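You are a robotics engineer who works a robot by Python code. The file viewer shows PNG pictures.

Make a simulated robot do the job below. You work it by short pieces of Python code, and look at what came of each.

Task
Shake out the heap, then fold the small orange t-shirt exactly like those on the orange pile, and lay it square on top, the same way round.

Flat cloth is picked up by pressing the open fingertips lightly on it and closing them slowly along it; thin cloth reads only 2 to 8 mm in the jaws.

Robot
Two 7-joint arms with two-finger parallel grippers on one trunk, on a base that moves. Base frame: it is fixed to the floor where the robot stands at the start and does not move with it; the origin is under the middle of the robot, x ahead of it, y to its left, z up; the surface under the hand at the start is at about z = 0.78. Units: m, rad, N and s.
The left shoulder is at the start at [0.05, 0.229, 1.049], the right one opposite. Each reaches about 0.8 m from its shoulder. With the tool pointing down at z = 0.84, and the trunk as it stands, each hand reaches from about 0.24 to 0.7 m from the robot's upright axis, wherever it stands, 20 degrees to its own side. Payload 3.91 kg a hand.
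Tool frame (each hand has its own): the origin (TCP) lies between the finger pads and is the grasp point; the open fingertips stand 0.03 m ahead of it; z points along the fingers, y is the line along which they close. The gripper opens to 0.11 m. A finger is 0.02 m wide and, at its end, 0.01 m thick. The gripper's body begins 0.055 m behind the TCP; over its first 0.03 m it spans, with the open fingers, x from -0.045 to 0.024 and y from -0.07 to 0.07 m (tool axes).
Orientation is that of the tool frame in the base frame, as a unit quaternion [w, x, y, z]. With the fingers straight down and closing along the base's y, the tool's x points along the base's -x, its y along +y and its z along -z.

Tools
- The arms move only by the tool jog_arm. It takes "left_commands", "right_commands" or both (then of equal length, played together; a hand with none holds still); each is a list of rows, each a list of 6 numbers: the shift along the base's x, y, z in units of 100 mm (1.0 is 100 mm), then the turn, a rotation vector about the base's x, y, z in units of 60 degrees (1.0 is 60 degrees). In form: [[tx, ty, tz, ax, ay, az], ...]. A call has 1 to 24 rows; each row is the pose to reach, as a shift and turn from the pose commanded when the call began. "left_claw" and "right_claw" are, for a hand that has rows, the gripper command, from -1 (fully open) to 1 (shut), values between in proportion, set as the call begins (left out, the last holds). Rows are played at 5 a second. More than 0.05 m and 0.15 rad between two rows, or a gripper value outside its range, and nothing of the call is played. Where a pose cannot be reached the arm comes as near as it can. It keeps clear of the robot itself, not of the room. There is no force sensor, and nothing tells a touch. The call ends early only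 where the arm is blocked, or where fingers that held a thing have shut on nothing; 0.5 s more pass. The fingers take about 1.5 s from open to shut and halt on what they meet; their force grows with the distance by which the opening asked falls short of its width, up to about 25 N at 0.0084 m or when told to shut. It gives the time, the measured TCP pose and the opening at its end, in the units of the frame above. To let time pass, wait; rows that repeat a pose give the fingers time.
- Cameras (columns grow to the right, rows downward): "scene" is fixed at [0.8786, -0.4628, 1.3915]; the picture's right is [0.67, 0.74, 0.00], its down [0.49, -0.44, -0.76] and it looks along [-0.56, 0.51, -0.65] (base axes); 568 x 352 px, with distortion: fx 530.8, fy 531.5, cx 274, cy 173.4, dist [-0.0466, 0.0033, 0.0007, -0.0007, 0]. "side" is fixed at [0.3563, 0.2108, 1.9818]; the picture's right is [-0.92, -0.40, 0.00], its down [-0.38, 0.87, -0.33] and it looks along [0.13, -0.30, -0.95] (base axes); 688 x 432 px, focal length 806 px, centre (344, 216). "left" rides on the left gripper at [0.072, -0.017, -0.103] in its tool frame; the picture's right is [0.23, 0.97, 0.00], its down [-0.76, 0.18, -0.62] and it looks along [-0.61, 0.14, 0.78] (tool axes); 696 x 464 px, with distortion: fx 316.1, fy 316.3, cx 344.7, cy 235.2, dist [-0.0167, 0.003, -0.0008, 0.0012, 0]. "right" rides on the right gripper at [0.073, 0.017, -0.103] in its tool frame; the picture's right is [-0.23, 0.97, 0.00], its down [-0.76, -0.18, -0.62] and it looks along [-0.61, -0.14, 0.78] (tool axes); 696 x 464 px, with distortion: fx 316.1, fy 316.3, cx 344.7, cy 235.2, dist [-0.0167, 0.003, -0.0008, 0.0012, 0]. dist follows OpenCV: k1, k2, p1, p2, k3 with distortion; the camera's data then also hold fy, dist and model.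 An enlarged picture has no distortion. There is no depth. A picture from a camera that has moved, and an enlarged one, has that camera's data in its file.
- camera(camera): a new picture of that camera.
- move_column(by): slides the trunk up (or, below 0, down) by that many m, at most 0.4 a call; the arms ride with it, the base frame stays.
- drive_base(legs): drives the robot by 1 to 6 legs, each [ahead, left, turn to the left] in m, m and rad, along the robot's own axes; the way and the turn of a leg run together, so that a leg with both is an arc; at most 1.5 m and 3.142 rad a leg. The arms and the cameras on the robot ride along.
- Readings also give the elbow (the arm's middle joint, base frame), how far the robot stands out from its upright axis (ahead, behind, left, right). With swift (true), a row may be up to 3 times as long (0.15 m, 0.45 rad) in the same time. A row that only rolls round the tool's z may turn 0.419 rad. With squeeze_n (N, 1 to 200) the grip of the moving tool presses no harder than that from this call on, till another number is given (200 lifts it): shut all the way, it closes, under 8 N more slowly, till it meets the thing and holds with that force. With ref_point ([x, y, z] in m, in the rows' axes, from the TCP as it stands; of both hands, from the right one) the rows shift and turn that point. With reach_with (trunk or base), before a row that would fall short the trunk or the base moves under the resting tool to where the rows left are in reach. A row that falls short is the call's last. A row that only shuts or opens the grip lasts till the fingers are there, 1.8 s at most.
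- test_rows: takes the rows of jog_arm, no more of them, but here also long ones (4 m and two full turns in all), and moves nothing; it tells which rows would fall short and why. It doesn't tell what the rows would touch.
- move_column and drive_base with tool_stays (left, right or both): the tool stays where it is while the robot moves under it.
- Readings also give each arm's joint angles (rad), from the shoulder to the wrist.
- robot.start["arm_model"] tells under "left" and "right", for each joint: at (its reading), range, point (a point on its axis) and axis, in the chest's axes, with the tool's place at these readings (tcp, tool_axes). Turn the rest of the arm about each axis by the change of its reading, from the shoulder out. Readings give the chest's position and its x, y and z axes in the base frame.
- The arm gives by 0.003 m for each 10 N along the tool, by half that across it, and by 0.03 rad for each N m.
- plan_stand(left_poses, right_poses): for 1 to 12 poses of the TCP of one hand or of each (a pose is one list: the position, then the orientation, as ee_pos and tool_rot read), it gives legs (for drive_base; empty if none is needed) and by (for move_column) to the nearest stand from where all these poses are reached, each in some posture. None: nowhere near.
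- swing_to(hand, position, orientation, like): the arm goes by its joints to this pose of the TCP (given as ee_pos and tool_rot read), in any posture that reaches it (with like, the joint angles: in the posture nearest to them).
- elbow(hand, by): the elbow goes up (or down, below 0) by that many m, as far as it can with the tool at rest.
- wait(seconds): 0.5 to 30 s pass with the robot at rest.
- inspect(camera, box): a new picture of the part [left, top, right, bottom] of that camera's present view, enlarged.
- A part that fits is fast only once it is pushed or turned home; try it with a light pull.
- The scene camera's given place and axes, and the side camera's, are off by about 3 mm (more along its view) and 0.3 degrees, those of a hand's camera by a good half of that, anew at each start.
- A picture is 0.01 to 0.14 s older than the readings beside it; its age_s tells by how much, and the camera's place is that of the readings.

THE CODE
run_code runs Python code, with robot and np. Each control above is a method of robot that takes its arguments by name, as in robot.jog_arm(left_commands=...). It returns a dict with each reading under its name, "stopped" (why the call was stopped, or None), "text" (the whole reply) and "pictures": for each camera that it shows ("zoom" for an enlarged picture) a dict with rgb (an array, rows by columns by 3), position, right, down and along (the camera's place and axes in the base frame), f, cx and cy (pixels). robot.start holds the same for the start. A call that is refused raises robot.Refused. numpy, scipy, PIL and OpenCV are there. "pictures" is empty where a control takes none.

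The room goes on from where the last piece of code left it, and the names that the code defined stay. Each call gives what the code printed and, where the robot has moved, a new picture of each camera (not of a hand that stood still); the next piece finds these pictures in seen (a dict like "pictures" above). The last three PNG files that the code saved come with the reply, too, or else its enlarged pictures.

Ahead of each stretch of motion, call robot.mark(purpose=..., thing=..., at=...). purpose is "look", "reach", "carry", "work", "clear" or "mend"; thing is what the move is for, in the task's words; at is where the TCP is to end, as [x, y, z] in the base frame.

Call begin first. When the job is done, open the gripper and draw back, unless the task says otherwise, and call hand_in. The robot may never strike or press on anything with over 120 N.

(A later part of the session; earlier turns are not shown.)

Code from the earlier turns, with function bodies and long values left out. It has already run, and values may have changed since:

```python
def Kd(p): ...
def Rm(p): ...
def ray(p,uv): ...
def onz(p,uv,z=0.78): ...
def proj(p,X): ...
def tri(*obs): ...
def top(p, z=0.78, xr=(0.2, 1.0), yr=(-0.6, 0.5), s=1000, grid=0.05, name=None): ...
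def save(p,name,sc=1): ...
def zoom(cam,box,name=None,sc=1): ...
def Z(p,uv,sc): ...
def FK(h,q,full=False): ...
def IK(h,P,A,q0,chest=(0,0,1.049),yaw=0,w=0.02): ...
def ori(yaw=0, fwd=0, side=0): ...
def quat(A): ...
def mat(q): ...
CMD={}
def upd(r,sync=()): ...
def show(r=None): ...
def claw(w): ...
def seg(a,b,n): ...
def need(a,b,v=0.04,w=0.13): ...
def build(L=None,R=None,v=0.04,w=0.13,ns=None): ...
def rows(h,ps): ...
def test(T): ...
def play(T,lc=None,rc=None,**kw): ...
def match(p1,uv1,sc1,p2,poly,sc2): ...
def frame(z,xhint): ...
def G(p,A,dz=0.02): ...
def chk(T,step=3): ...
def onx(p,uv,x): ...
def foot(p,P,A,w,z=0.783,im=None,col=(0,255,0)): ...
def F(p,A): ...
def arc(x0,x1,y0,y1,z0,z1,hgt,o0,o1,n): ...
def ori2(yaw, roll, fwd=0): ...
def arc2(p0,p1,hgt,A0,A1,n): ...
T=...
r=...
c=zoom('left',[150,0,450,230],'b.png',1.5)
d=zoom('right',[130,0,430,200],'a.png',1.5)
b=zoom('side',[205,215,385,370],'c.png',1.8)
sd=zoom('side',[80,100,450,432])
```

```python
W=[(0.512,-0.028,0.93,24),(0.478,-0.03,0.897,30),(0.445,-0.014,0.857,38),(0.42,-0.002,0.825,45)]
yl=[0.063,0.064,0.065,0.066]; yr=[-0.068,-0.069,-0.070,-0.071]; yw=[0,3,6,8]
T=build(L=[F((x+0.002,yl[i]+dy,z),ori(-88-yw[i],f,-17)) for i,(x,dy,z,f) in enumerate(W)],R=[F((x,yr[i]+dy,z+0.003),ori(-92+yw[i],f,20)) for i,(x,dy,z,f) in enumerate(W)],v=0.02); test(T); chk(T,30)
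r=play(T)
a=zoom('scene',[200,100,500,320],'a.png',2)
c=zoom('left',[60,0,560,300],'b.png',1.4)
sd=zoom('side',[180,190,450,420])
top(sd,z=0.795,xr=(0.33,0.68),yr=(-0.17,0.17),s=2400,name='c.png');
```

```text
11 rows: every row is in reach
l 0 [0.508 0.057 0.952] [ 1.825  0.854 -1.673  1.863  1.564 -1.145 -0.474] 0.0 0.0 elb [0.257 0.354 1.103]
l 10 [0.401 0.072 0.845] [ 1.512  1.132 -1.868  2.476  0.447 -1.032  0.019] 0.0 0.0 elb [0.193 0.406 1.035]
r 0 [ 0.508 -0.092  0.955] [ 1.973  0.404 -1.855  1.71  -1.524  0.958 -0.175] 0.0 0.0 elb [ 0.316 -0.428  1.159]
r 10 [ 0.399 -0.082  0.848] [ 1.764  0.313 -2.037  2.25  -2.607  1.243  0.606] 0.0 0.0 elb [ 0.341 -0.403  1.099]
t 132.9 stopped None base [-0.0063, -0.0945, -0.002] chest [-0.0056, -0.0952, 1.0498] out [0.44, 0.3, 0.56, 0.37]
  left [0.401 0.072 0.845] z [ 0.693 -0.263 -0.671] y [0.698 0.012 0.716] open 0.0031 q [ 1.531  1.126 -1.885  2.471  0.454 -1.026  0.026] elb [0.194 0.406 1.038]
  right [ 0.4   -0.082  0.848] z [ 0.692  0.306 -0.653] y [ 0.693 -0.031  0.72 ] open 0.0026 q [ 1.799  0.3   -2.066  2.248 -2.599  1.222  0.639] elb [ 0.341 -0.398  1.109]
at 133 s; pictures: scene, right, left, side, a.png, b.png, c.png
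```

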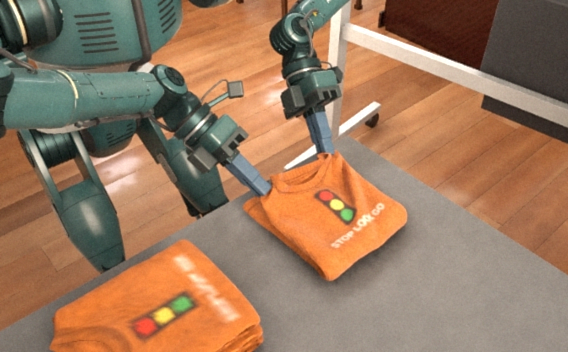

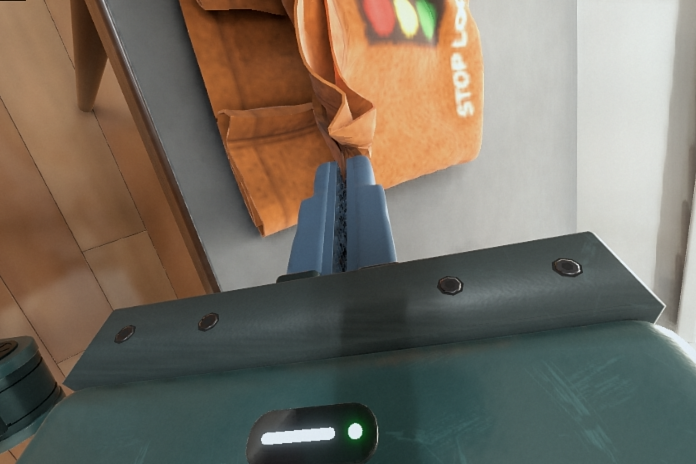

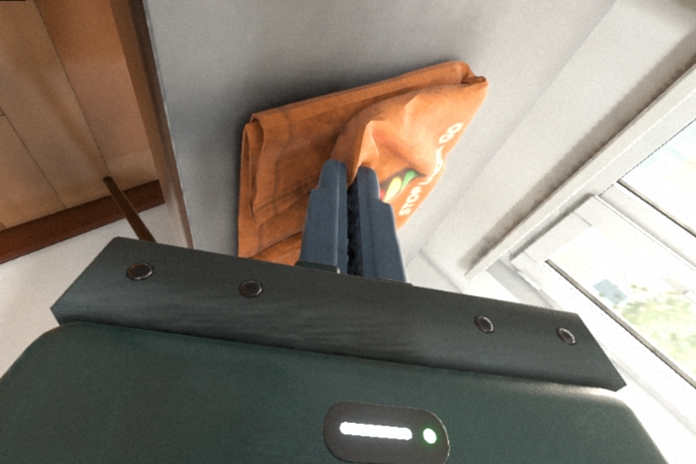

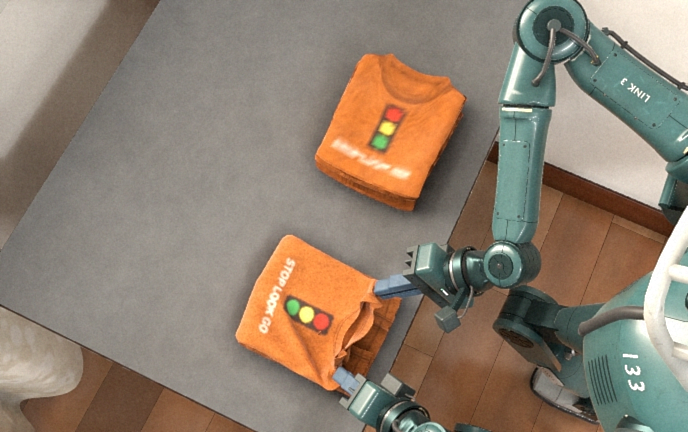

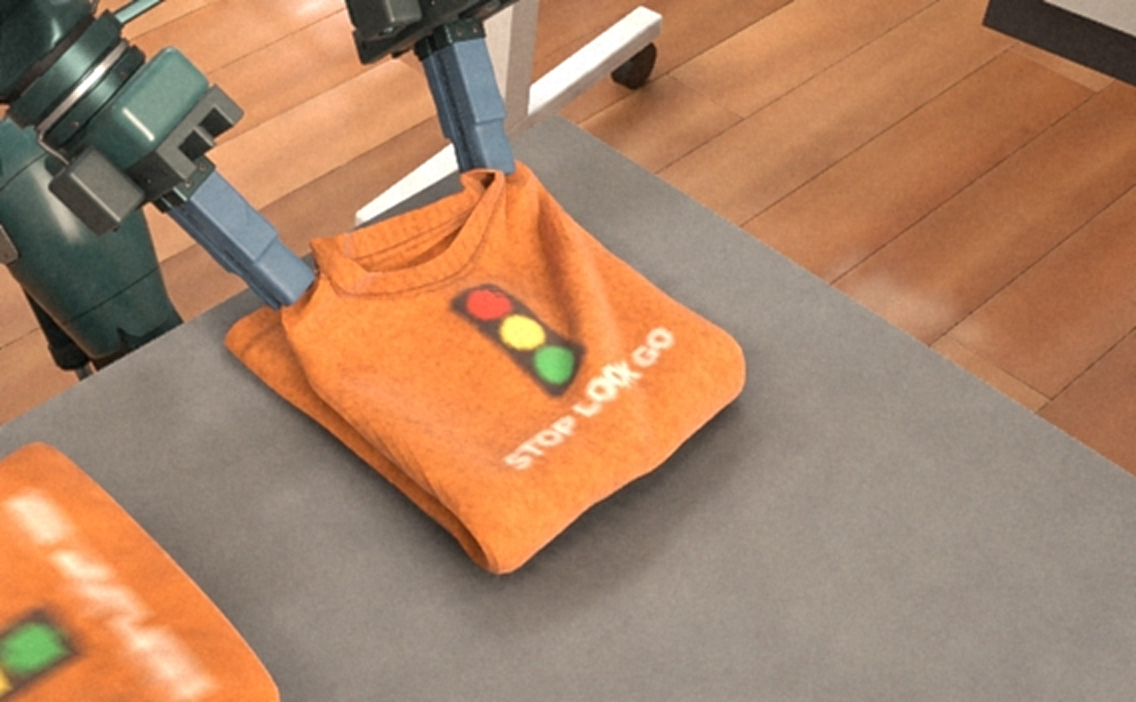

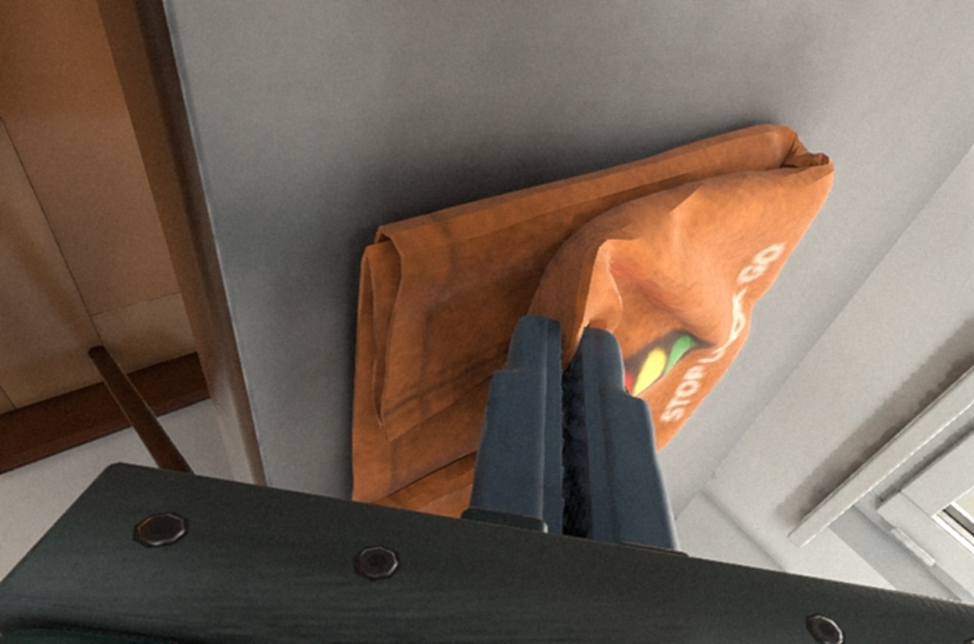

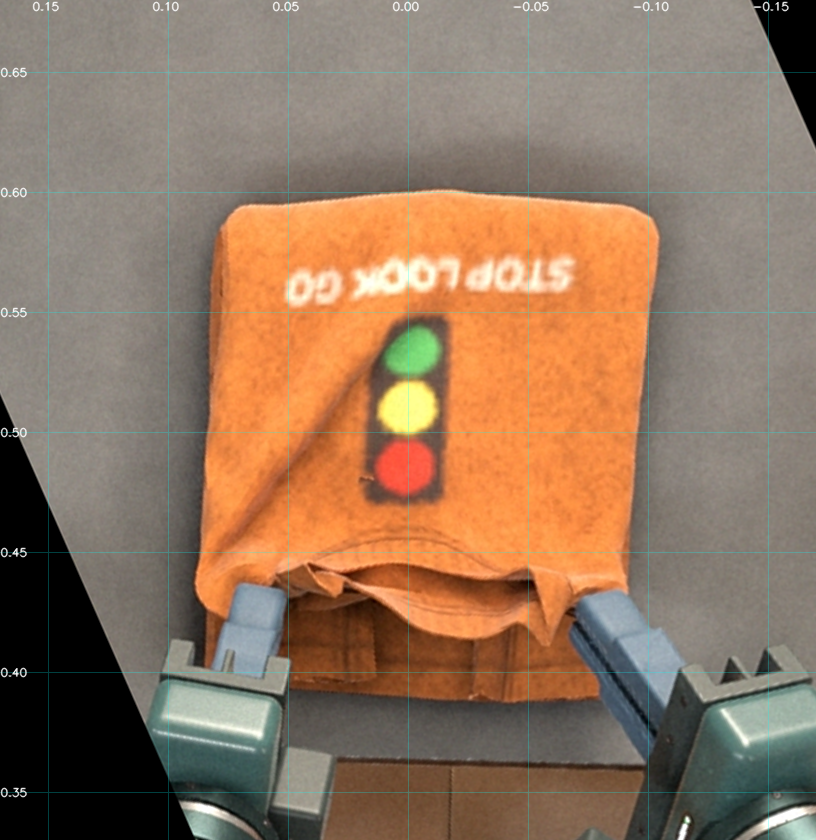

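```python
T=build(L=[F((0.408,0.058,0.807),ori(-96,47,-17))],R=[F((0.404,-0.078,0.810),ori(-84,47,20))],v=0.012); test(T)
r=play(T)
a=zoom('scene',[200,100,500,320],'a.png',2)
sd=zoom('side',[180,190,450,420])
top(sd,z=0.80,xr=(0.33,0.68),yr=(-0.17,0.17),s=2400,name='c.png');
```

```text
3 rows: every row is in reach
t 134.0 stopped None base [-0.0063, -0.0945, -0.002] chest [-0.0055, -0.0952, 1.0499] out [0.43, 0.3, 0.56, 0.37]
  left [0.387 0.066 0.826] z [ 0.717 -0.262 -0.646] y [0.672 0.014 0.741] open 0.0031 q [ 1.433  1.103 -1.909  2.498  0.271 -1.072  0.106] elb [0.198 0.403 1.022]
  right [ 0.383 -0.087  0.829] z [ 0.713  0.308 -0.63 ] y [ 0.669 -0.032  0.742] open 0.0026 q [ 1.735  0.279 -2.11   2.29  -2.719  1.311  0.7  ] elb [ 0.345 -0.392  1.089]
at 135 s; pictures: scene, right, left, side, a.png, c.png
```

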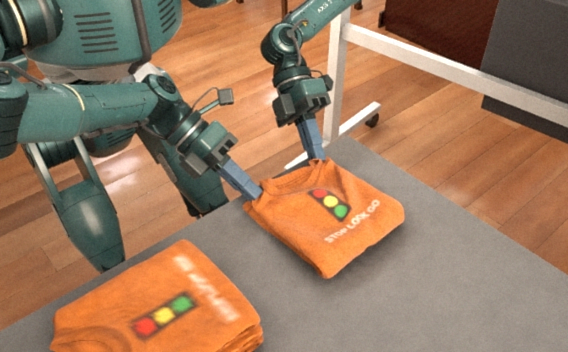

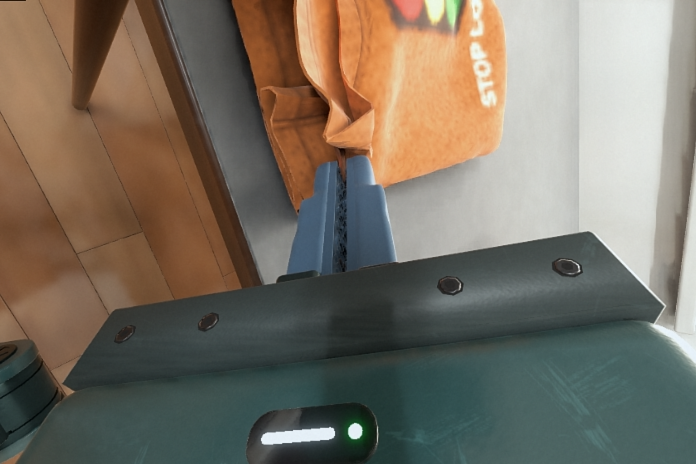

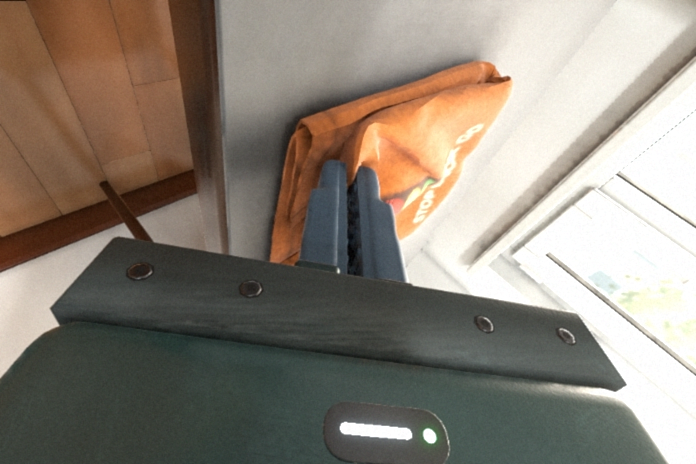

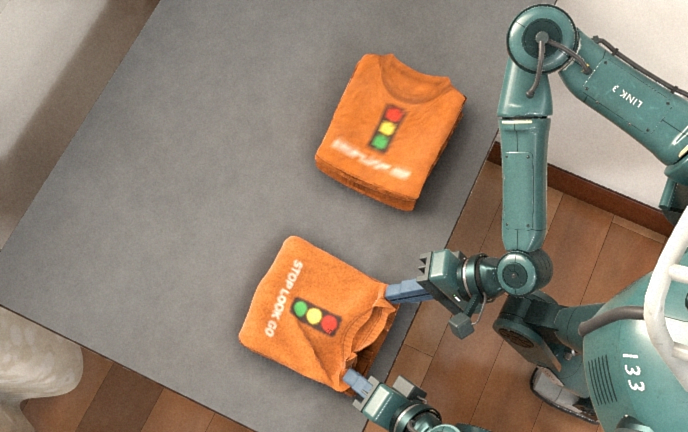

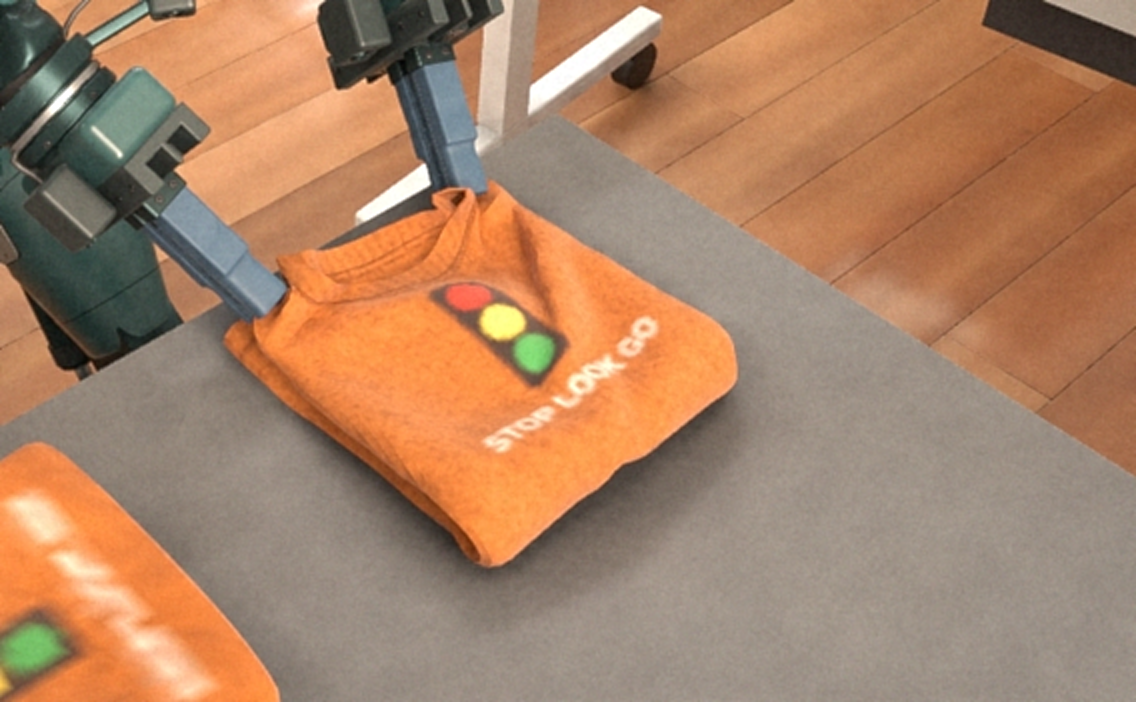

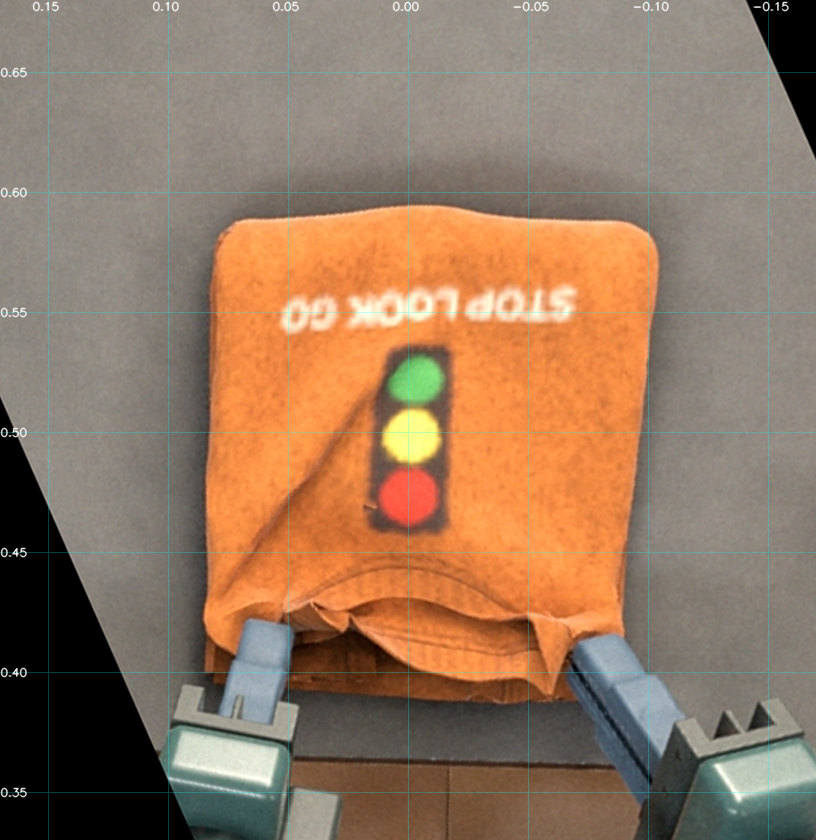

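```python
robot.mark(purpose='clear',thing='shoulders of the small orange t-shirt',at=[0.335,-0.105,0.87])
pl,pr=CMD['left'][0],CMD['right'][0]
r=play(build(L=[(pl+[0,0,0.003],None)],R=[(pr+[0,0,0.003],None)]),lc=claw(0.022),rc=claw(0.022))
T=build(L=[(pl+[-0.033,0.008,0.009],ori(-96,43,-17)),(pl+[-0.045,0.03,0.055],ori(-100,25,-17))],R=[(pr+[-0.033,-0.008,0.009],ori(-84,43,20)),(pr+[-0.045,-0.03,0.055],ori(-90,25,20))],v=[0.014,0.025]); test(T)
r=play(T)
a=zoom('scene',[200,100,500,320],'a.png',2)
sd=zoom('side',[180,190,450,420],'b.png',1.6)
top(sd,z=0.80,xr=(0.33,0.68),yr=(-0.17,0.17),s=2400,name='c.png');
```

```text
t 135.5 stopped None base [-0.0063, -0.0945, -0.002] chest [-0.0056, -0.0952, 1.0498] out [0.43, 0.3, 0.56, 0.37]
  left [0.387 0.066 0.829] z [ 0.719 -0.265 -0.643] y [0.669 0.014 0.743] open 0.0221 q [ 1.436  1.11  -1.904  2.505  0.274 -1.072  0.105] elb [0.196 0.403 1.023]
  right [ 0.383 -0.087  0.831] z [ 0.714  0.307 -0.63 ] y [ 0.669 -0.03   0.743] open 0.0216 q [ 1.742  0.281 -2.107  2.293 -2.71   1.311  0.696] elb [ 0.345 -0.393  1.091]
6 rows: left hand would fall short: row 1, 2, 3, 4, 5, 6 (row 1: joint 4 at its end (1 is at the shoulder); short by 0.009 m and 0.017 rad; the last pose is in reach with the trunk moved by 0.05 m; with reach_with the robot looks for a place from which the rows are in reach)
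!! time: 136.1
left_ee_pos: [0.3848, 0.0666, 0.8291]
left_tool_rot: [0.37, 0.676, 0.607, 0.197]
left_opening: 0.0221
left_joint angles: [1.44, 1.11, -1.904, 2.51, 0.284, -1.079, 0.099]
left_elbow: [0.1959, 0.4042, 1.023]
left hand out of reach, approached as far as the arm can: row 1 (row 1: joint 4 at its end (1 is at the shoulder); short by 0.009 m and 0.017 rad)
right_ee_pos: [0.3716, -0.0901, 0.8339]
right_tool_rot: [0.175, 0.606, 0.674, 0.384]
right_opening: 0.0216
right_joint angles: [1.744, 0.286, -2.094, 2.33, -2.688, 1.33, 0.702]
right_elbow: [0.3439, -0.395, 1.092]
left joints allow a turn about the tool's z of: [3.491, -4.538]
right joints allow a turn about the tool's z of: [2.793, 
t 136.1 stopped None base [-0.0063, -0.0945, -0.002] chest [-0.0058, -0.0951, 1.0499] out [0.43, 0.3, 0.56, 0.37]
  left [0.385 0.067 0.829] z [ 0.715 -0.261 -0.649] y [0.674 0.01  0.739] open 0.0221 q [ 1.44   1.11  -1.904  2.51   0.284 -1.079  0.099] elb [0.196 0.404 1.023]
  right [ 0.372 -0.09   0.834] z [ 0.702  0.306 -0.644] y [ 0.683 -0.03   0.73 ] open 0.0216 q [ 1.744  0.286 -2.094  2.33  -2.688  1.33   0.702] elb [ 0.344 -0.395  1.092]
at 136 s; pictures: scene, right, left, side, a.png, b.png, c.png
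```

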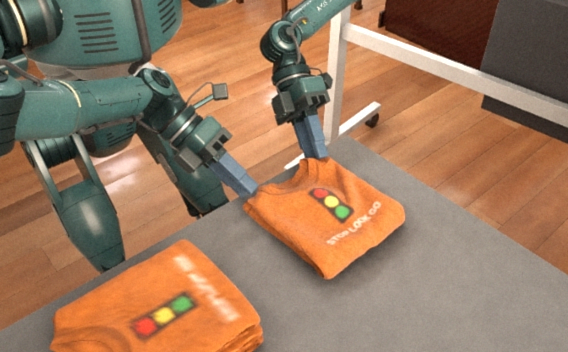

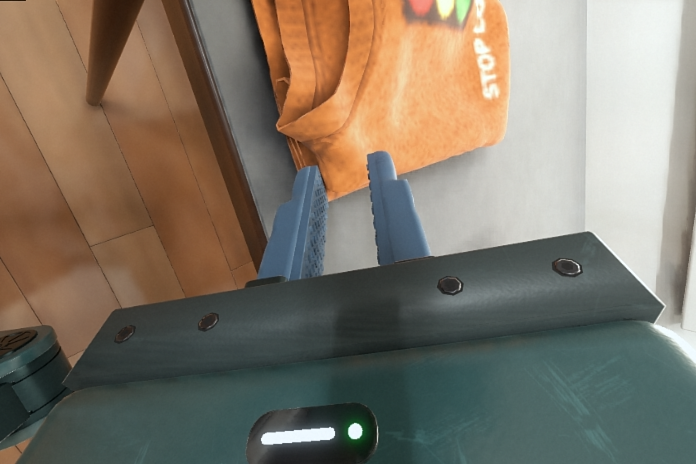

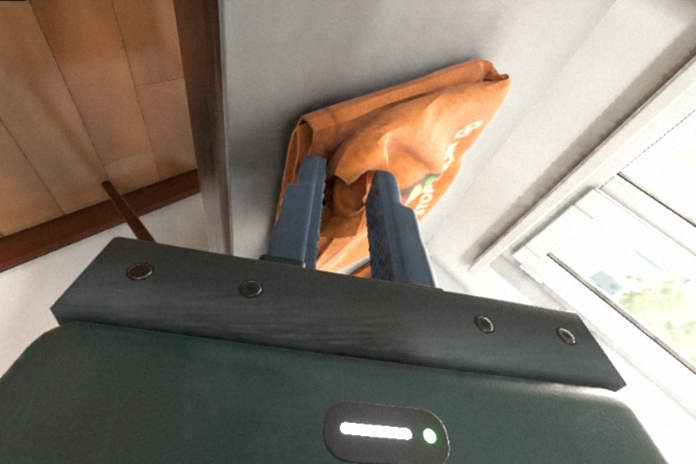

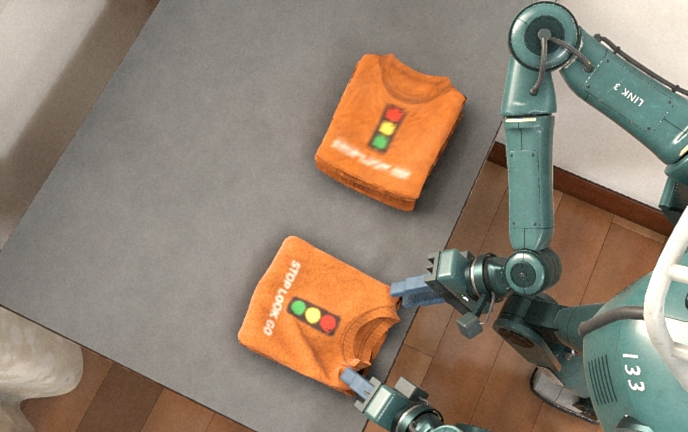

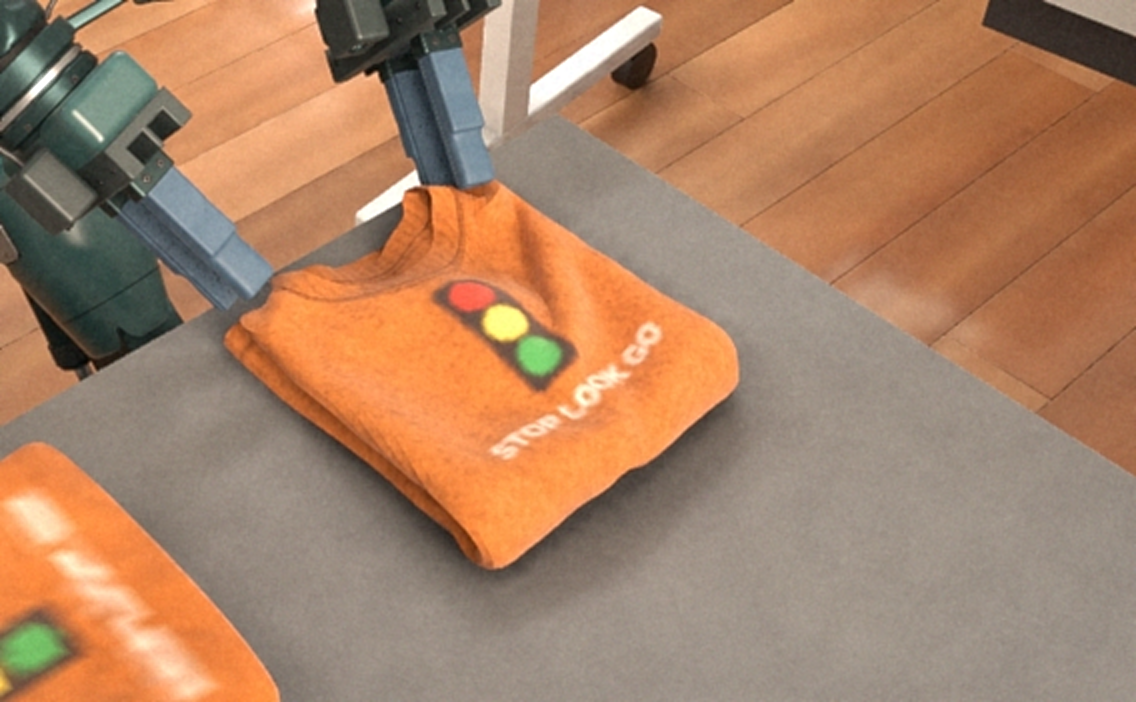

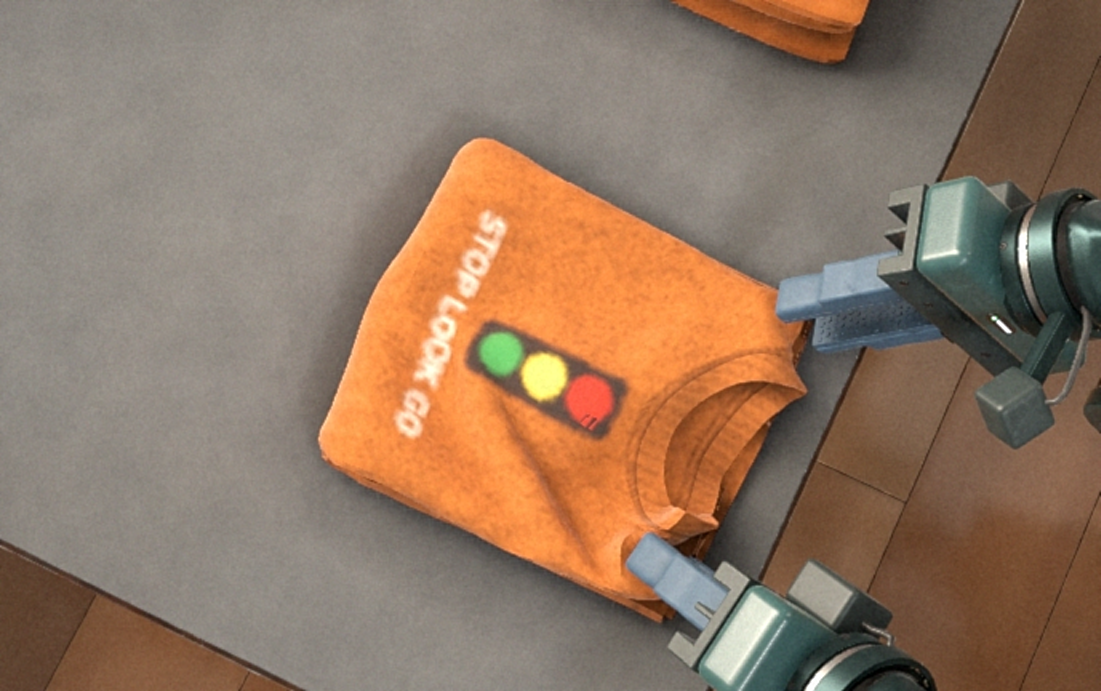

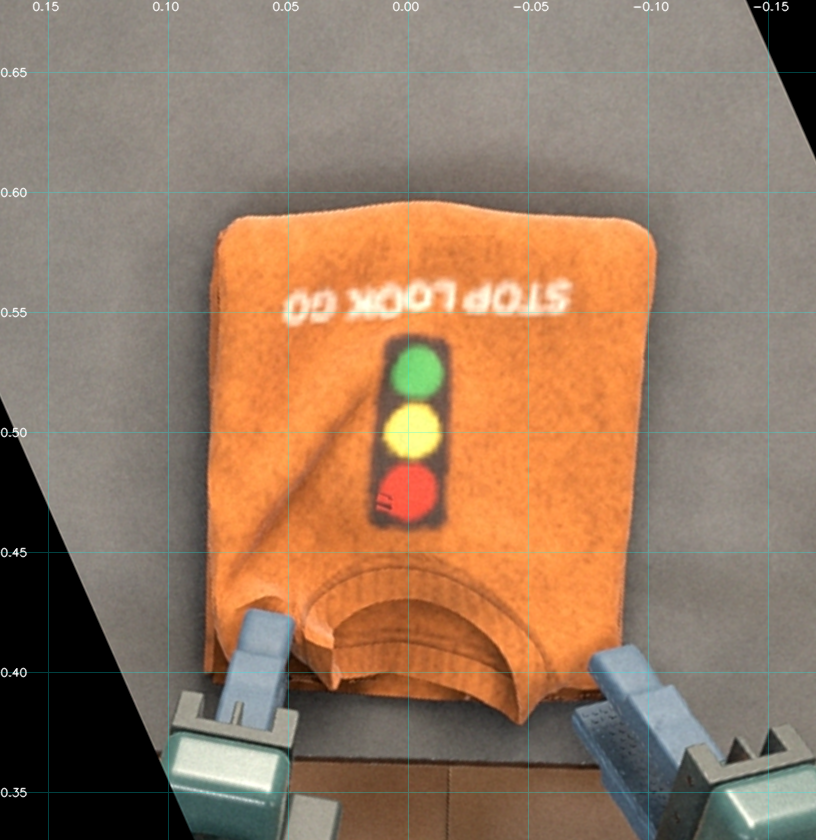

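```python
T=build(L=[F((0.376,0.066,0.814),ori(-96,34,-22)),F((0.36,0.10,0.86),ori(-105,18,-20))],R=[F((0.372,-0.088,0.82),ori(-86,40,20)),F((0.36,-0.12,0.86),ori(-100,18,20))],v=[0.012,0.025]); test(T); chk(T,30)
```

```text
7 rows: left hand would fall short: row 1, 2, 3 (row 1: joint 4 at its end (1 is at the shoulder); short by 0.006 m and 0.035 rad; another posture of the arm reaches the last pose; with reach_with the robot looks for a place from which the rows are in reach)
l 0 [0.376 0.07  0.832] [ 1.486  1.155 -1.895  2.483  0.46  -0.974  0.01 ] 0.0093 0.022 elb [0.186 0.41  1.032]
l 1 [0.368 0.073 0.834] [ 1.527  1.201 -1.889  2.483  0.621 -0.914 -0.08 ] 0.0097 0.028 elb [0.174 0.416 1.038]
l 2 [0.36  0.077 0.837] [ 1.563  1.243 -1.884  2.483  0.782 -0.873 -0.177] 0.0088 0.03 elb [0.162 0.421 1.043]
l 3 [0.357 0.085 0.849] [ 1.632  1.279 -1.861  2.483  0.985 -0.902 -0.332] 0.0056 0.021 elb [0.152 0.425 1.051]
l 6 [0.351 0.11  0.887] [ 1.784  1.332 -1.772  2.423  1.482 -1.083 -0.712] 0.0 0.0 elb [0.135 0.431 1.066]
r 0 [ 0.365 -0.093  0.836] [ 1.753  0.301 -2.076  2.347 -2.646  1.313  0.699] 0.0 0.0 elb [ 0.342 -0.399  1.095]
r 6 [ 0.351 -0.13   0.887] [ 1.888  0.608 -1.857  2.315 -1.84   1.024  0.412] 0.0 0.0 elb [ 0.298 -0.485  1.127]
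at 136 s; pictures: scene, side
```

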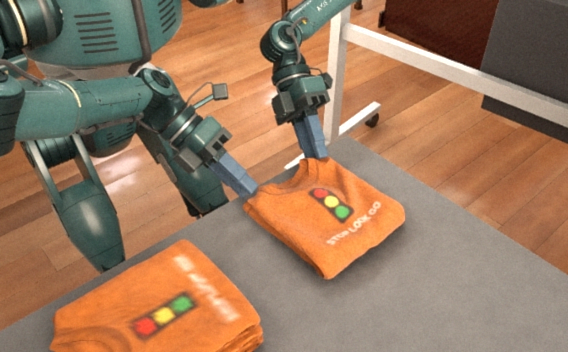

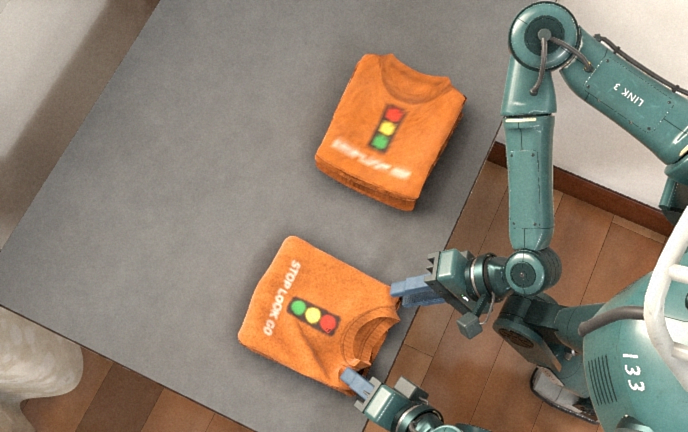

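```python
r=robot.drive_base(legs=[[-0.035,0.0,0]]); upd(r,('left','right')); show()
a=zoom('scene',[200,100,500,320],'a.png',2)
sd=zoom('side',[180,190,450,420],'b.png',1.6)
top(sd,z=0.80,xr=(0.33,0.68),yr=(-0.17,0.17),s=2400,name='c.png');
```

```text
t 137.3 stopped None base [-0.0419, -0.0984, -0.0] chest [-0.0393, -0.095, 1.0499] out [0.43, 0.3, 0.56, 0.37]
  left [0.351 0.067 0.829] z [ 0.715 -0.261 -0.649] y [0.674 0.01  0.739] open 0.0221 q [ 1.44   1.11  -1.904  2.51   0.286 -1.079  0.099] elb [0.163 0.404 1.023]
  right [ 0.338 -0.09   0.834] z [ 0.7    0.307 -0.644] y [ 0.684 -0.03   0.729] open 0.0216 q [ 1.745  0.286 -2.094  2.328 -2.686  1.33   0.702] elb [ 0.311 -0.395  1.092]
at 137 s; pictures: scene, right, left, side, a.png, b.png, c.png
```

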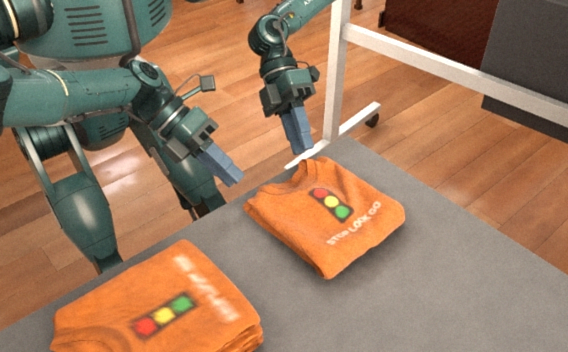

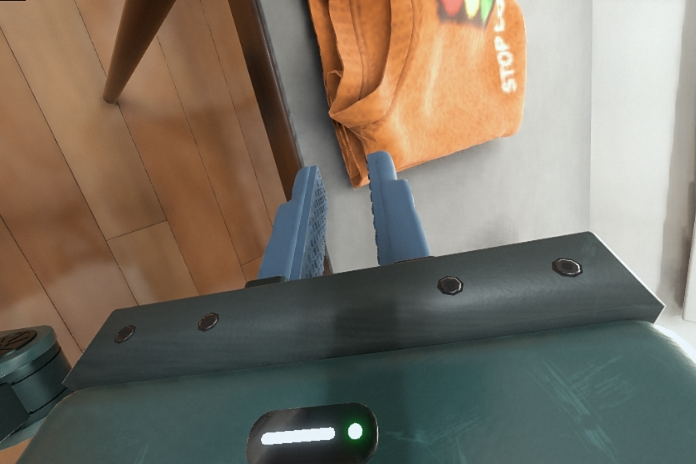

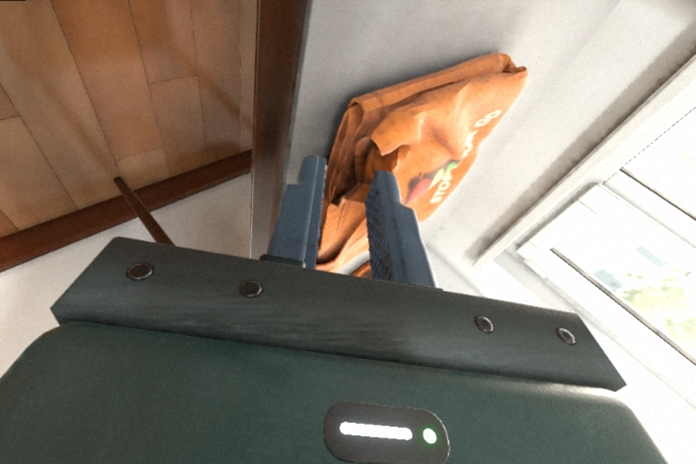

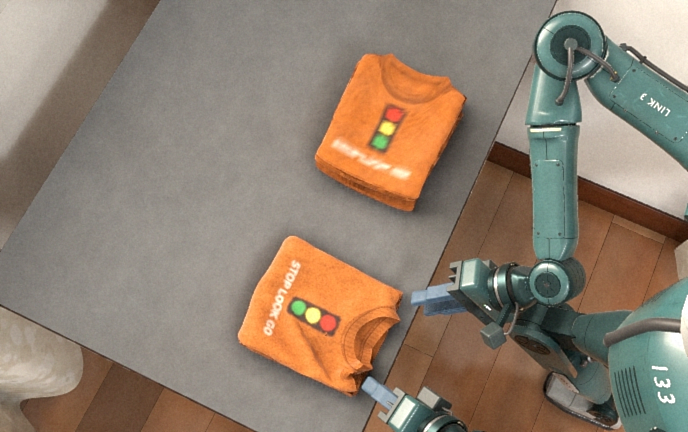

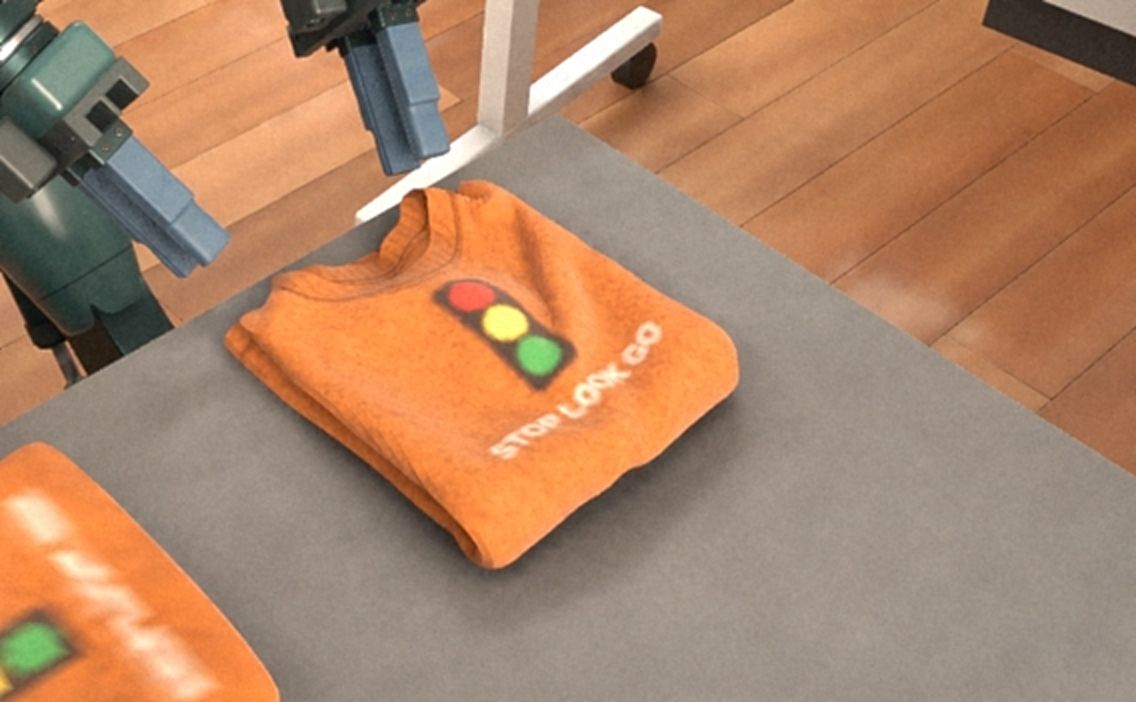

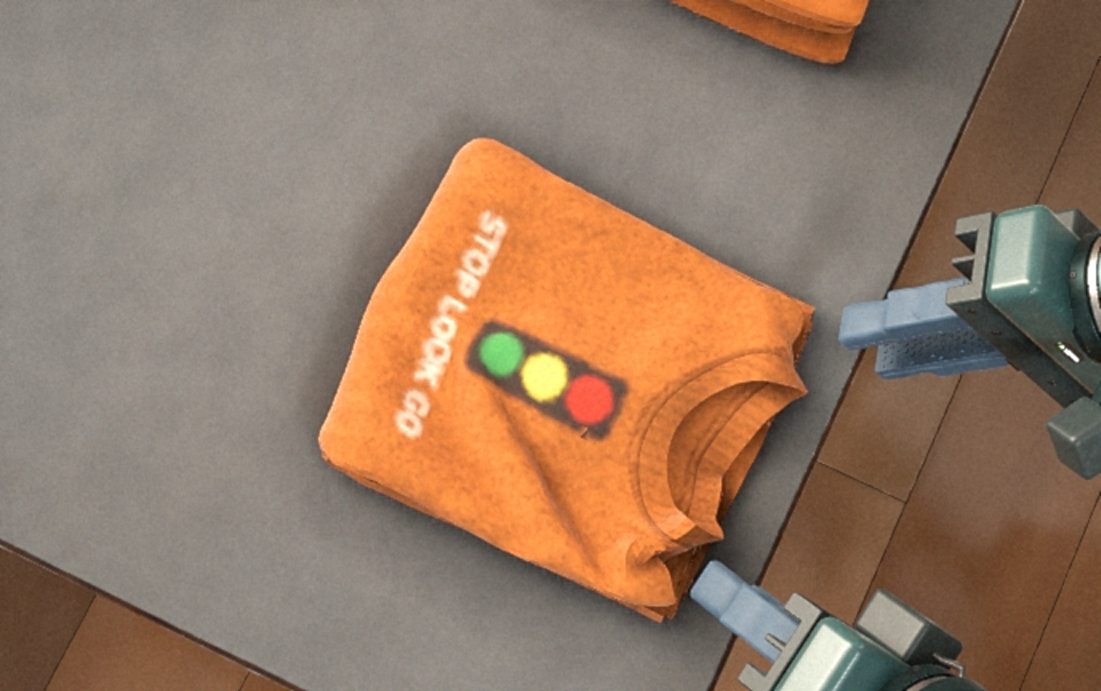

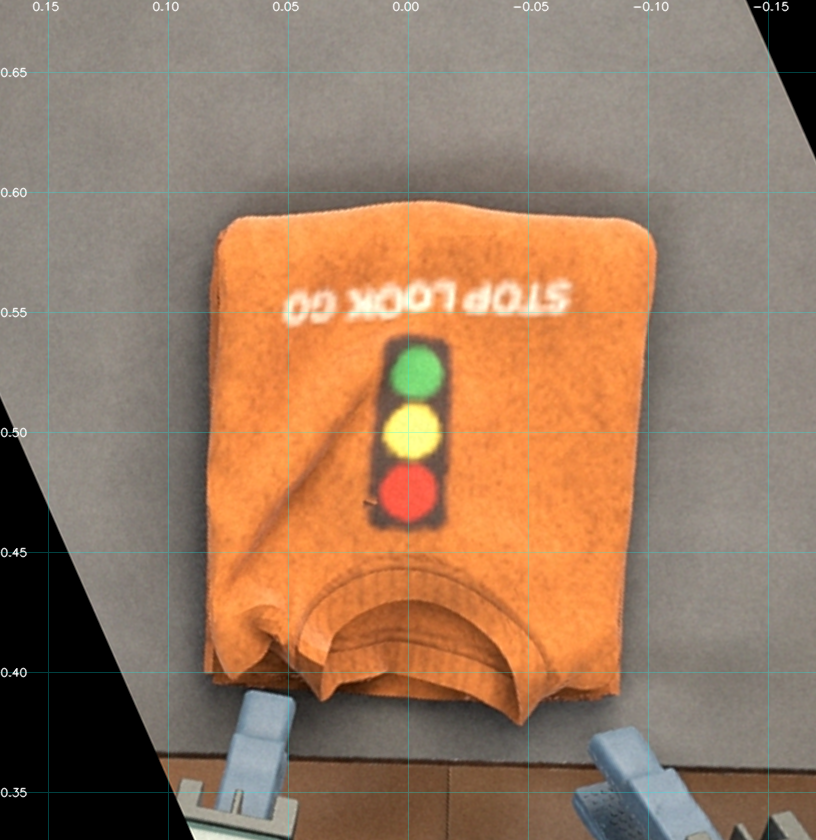

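```python
for k,ua,ub in [('yellow',(505,323),(544,376)),('red',(470,297),(590,400)),('green',(540,355),(501,353)),('R tip',(272,277),(806,392)),('L tip',(415,190),(722,538)),('far R',(495,560),(483,139)),('L sh',(468,182),(668,605)),('R hem',(225,340),(814,308)),('S',(497,455),(495,215)),('O',(655,328),(410,430))]:
    print(k,*tri(Z(a,ua,2),Z(sd,ub,1.6)))
c=zoom('left',[300,35,550,250],'b.png',1.5); d=zoom('right',[290,0,550,205],'a.png',1.5)
a2=zoom('scene',[235,180,355,290],'c.png',2)
```

```text
yellow [0.497 0.001 0.819] [0.0009250641258186503, 0.0009250641258185882]
red [0.472 0.003 0.818] [0.0009993246541469874, 0.000999324654146962]
green [ 0.522 -0.001  0.817] [0.0004251100849079661, 0.0004251100849080253]
R tip [ 0.378 -0.047  0.798] [0.0010359284815318062, 0.0010359284815319623]
L tip [0.39  0.04  0.817] [0.0022386997490614216, 0.0022386997490615986]
far R [ 0.582 -0.099  0.801] [0.003166174046989999, 0.003166174046989982]
L sh [0.399 0.076 0.808] [0.0006677402807083847, 0.0006677402807082952]
R hem [ 0.391 -0.091  0.79 ] [0.000919246571589415, 0.0009192465715893421]
S [ 0.553 -0.063  0.818] [0.0009386876075716829, 0.0009386876075717451]
O [0.547 0.052 0.819] [0.0009097569897785181, 0.0009097569897784571]
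at 137 s; pictures: b.png, a.png, c.png
```

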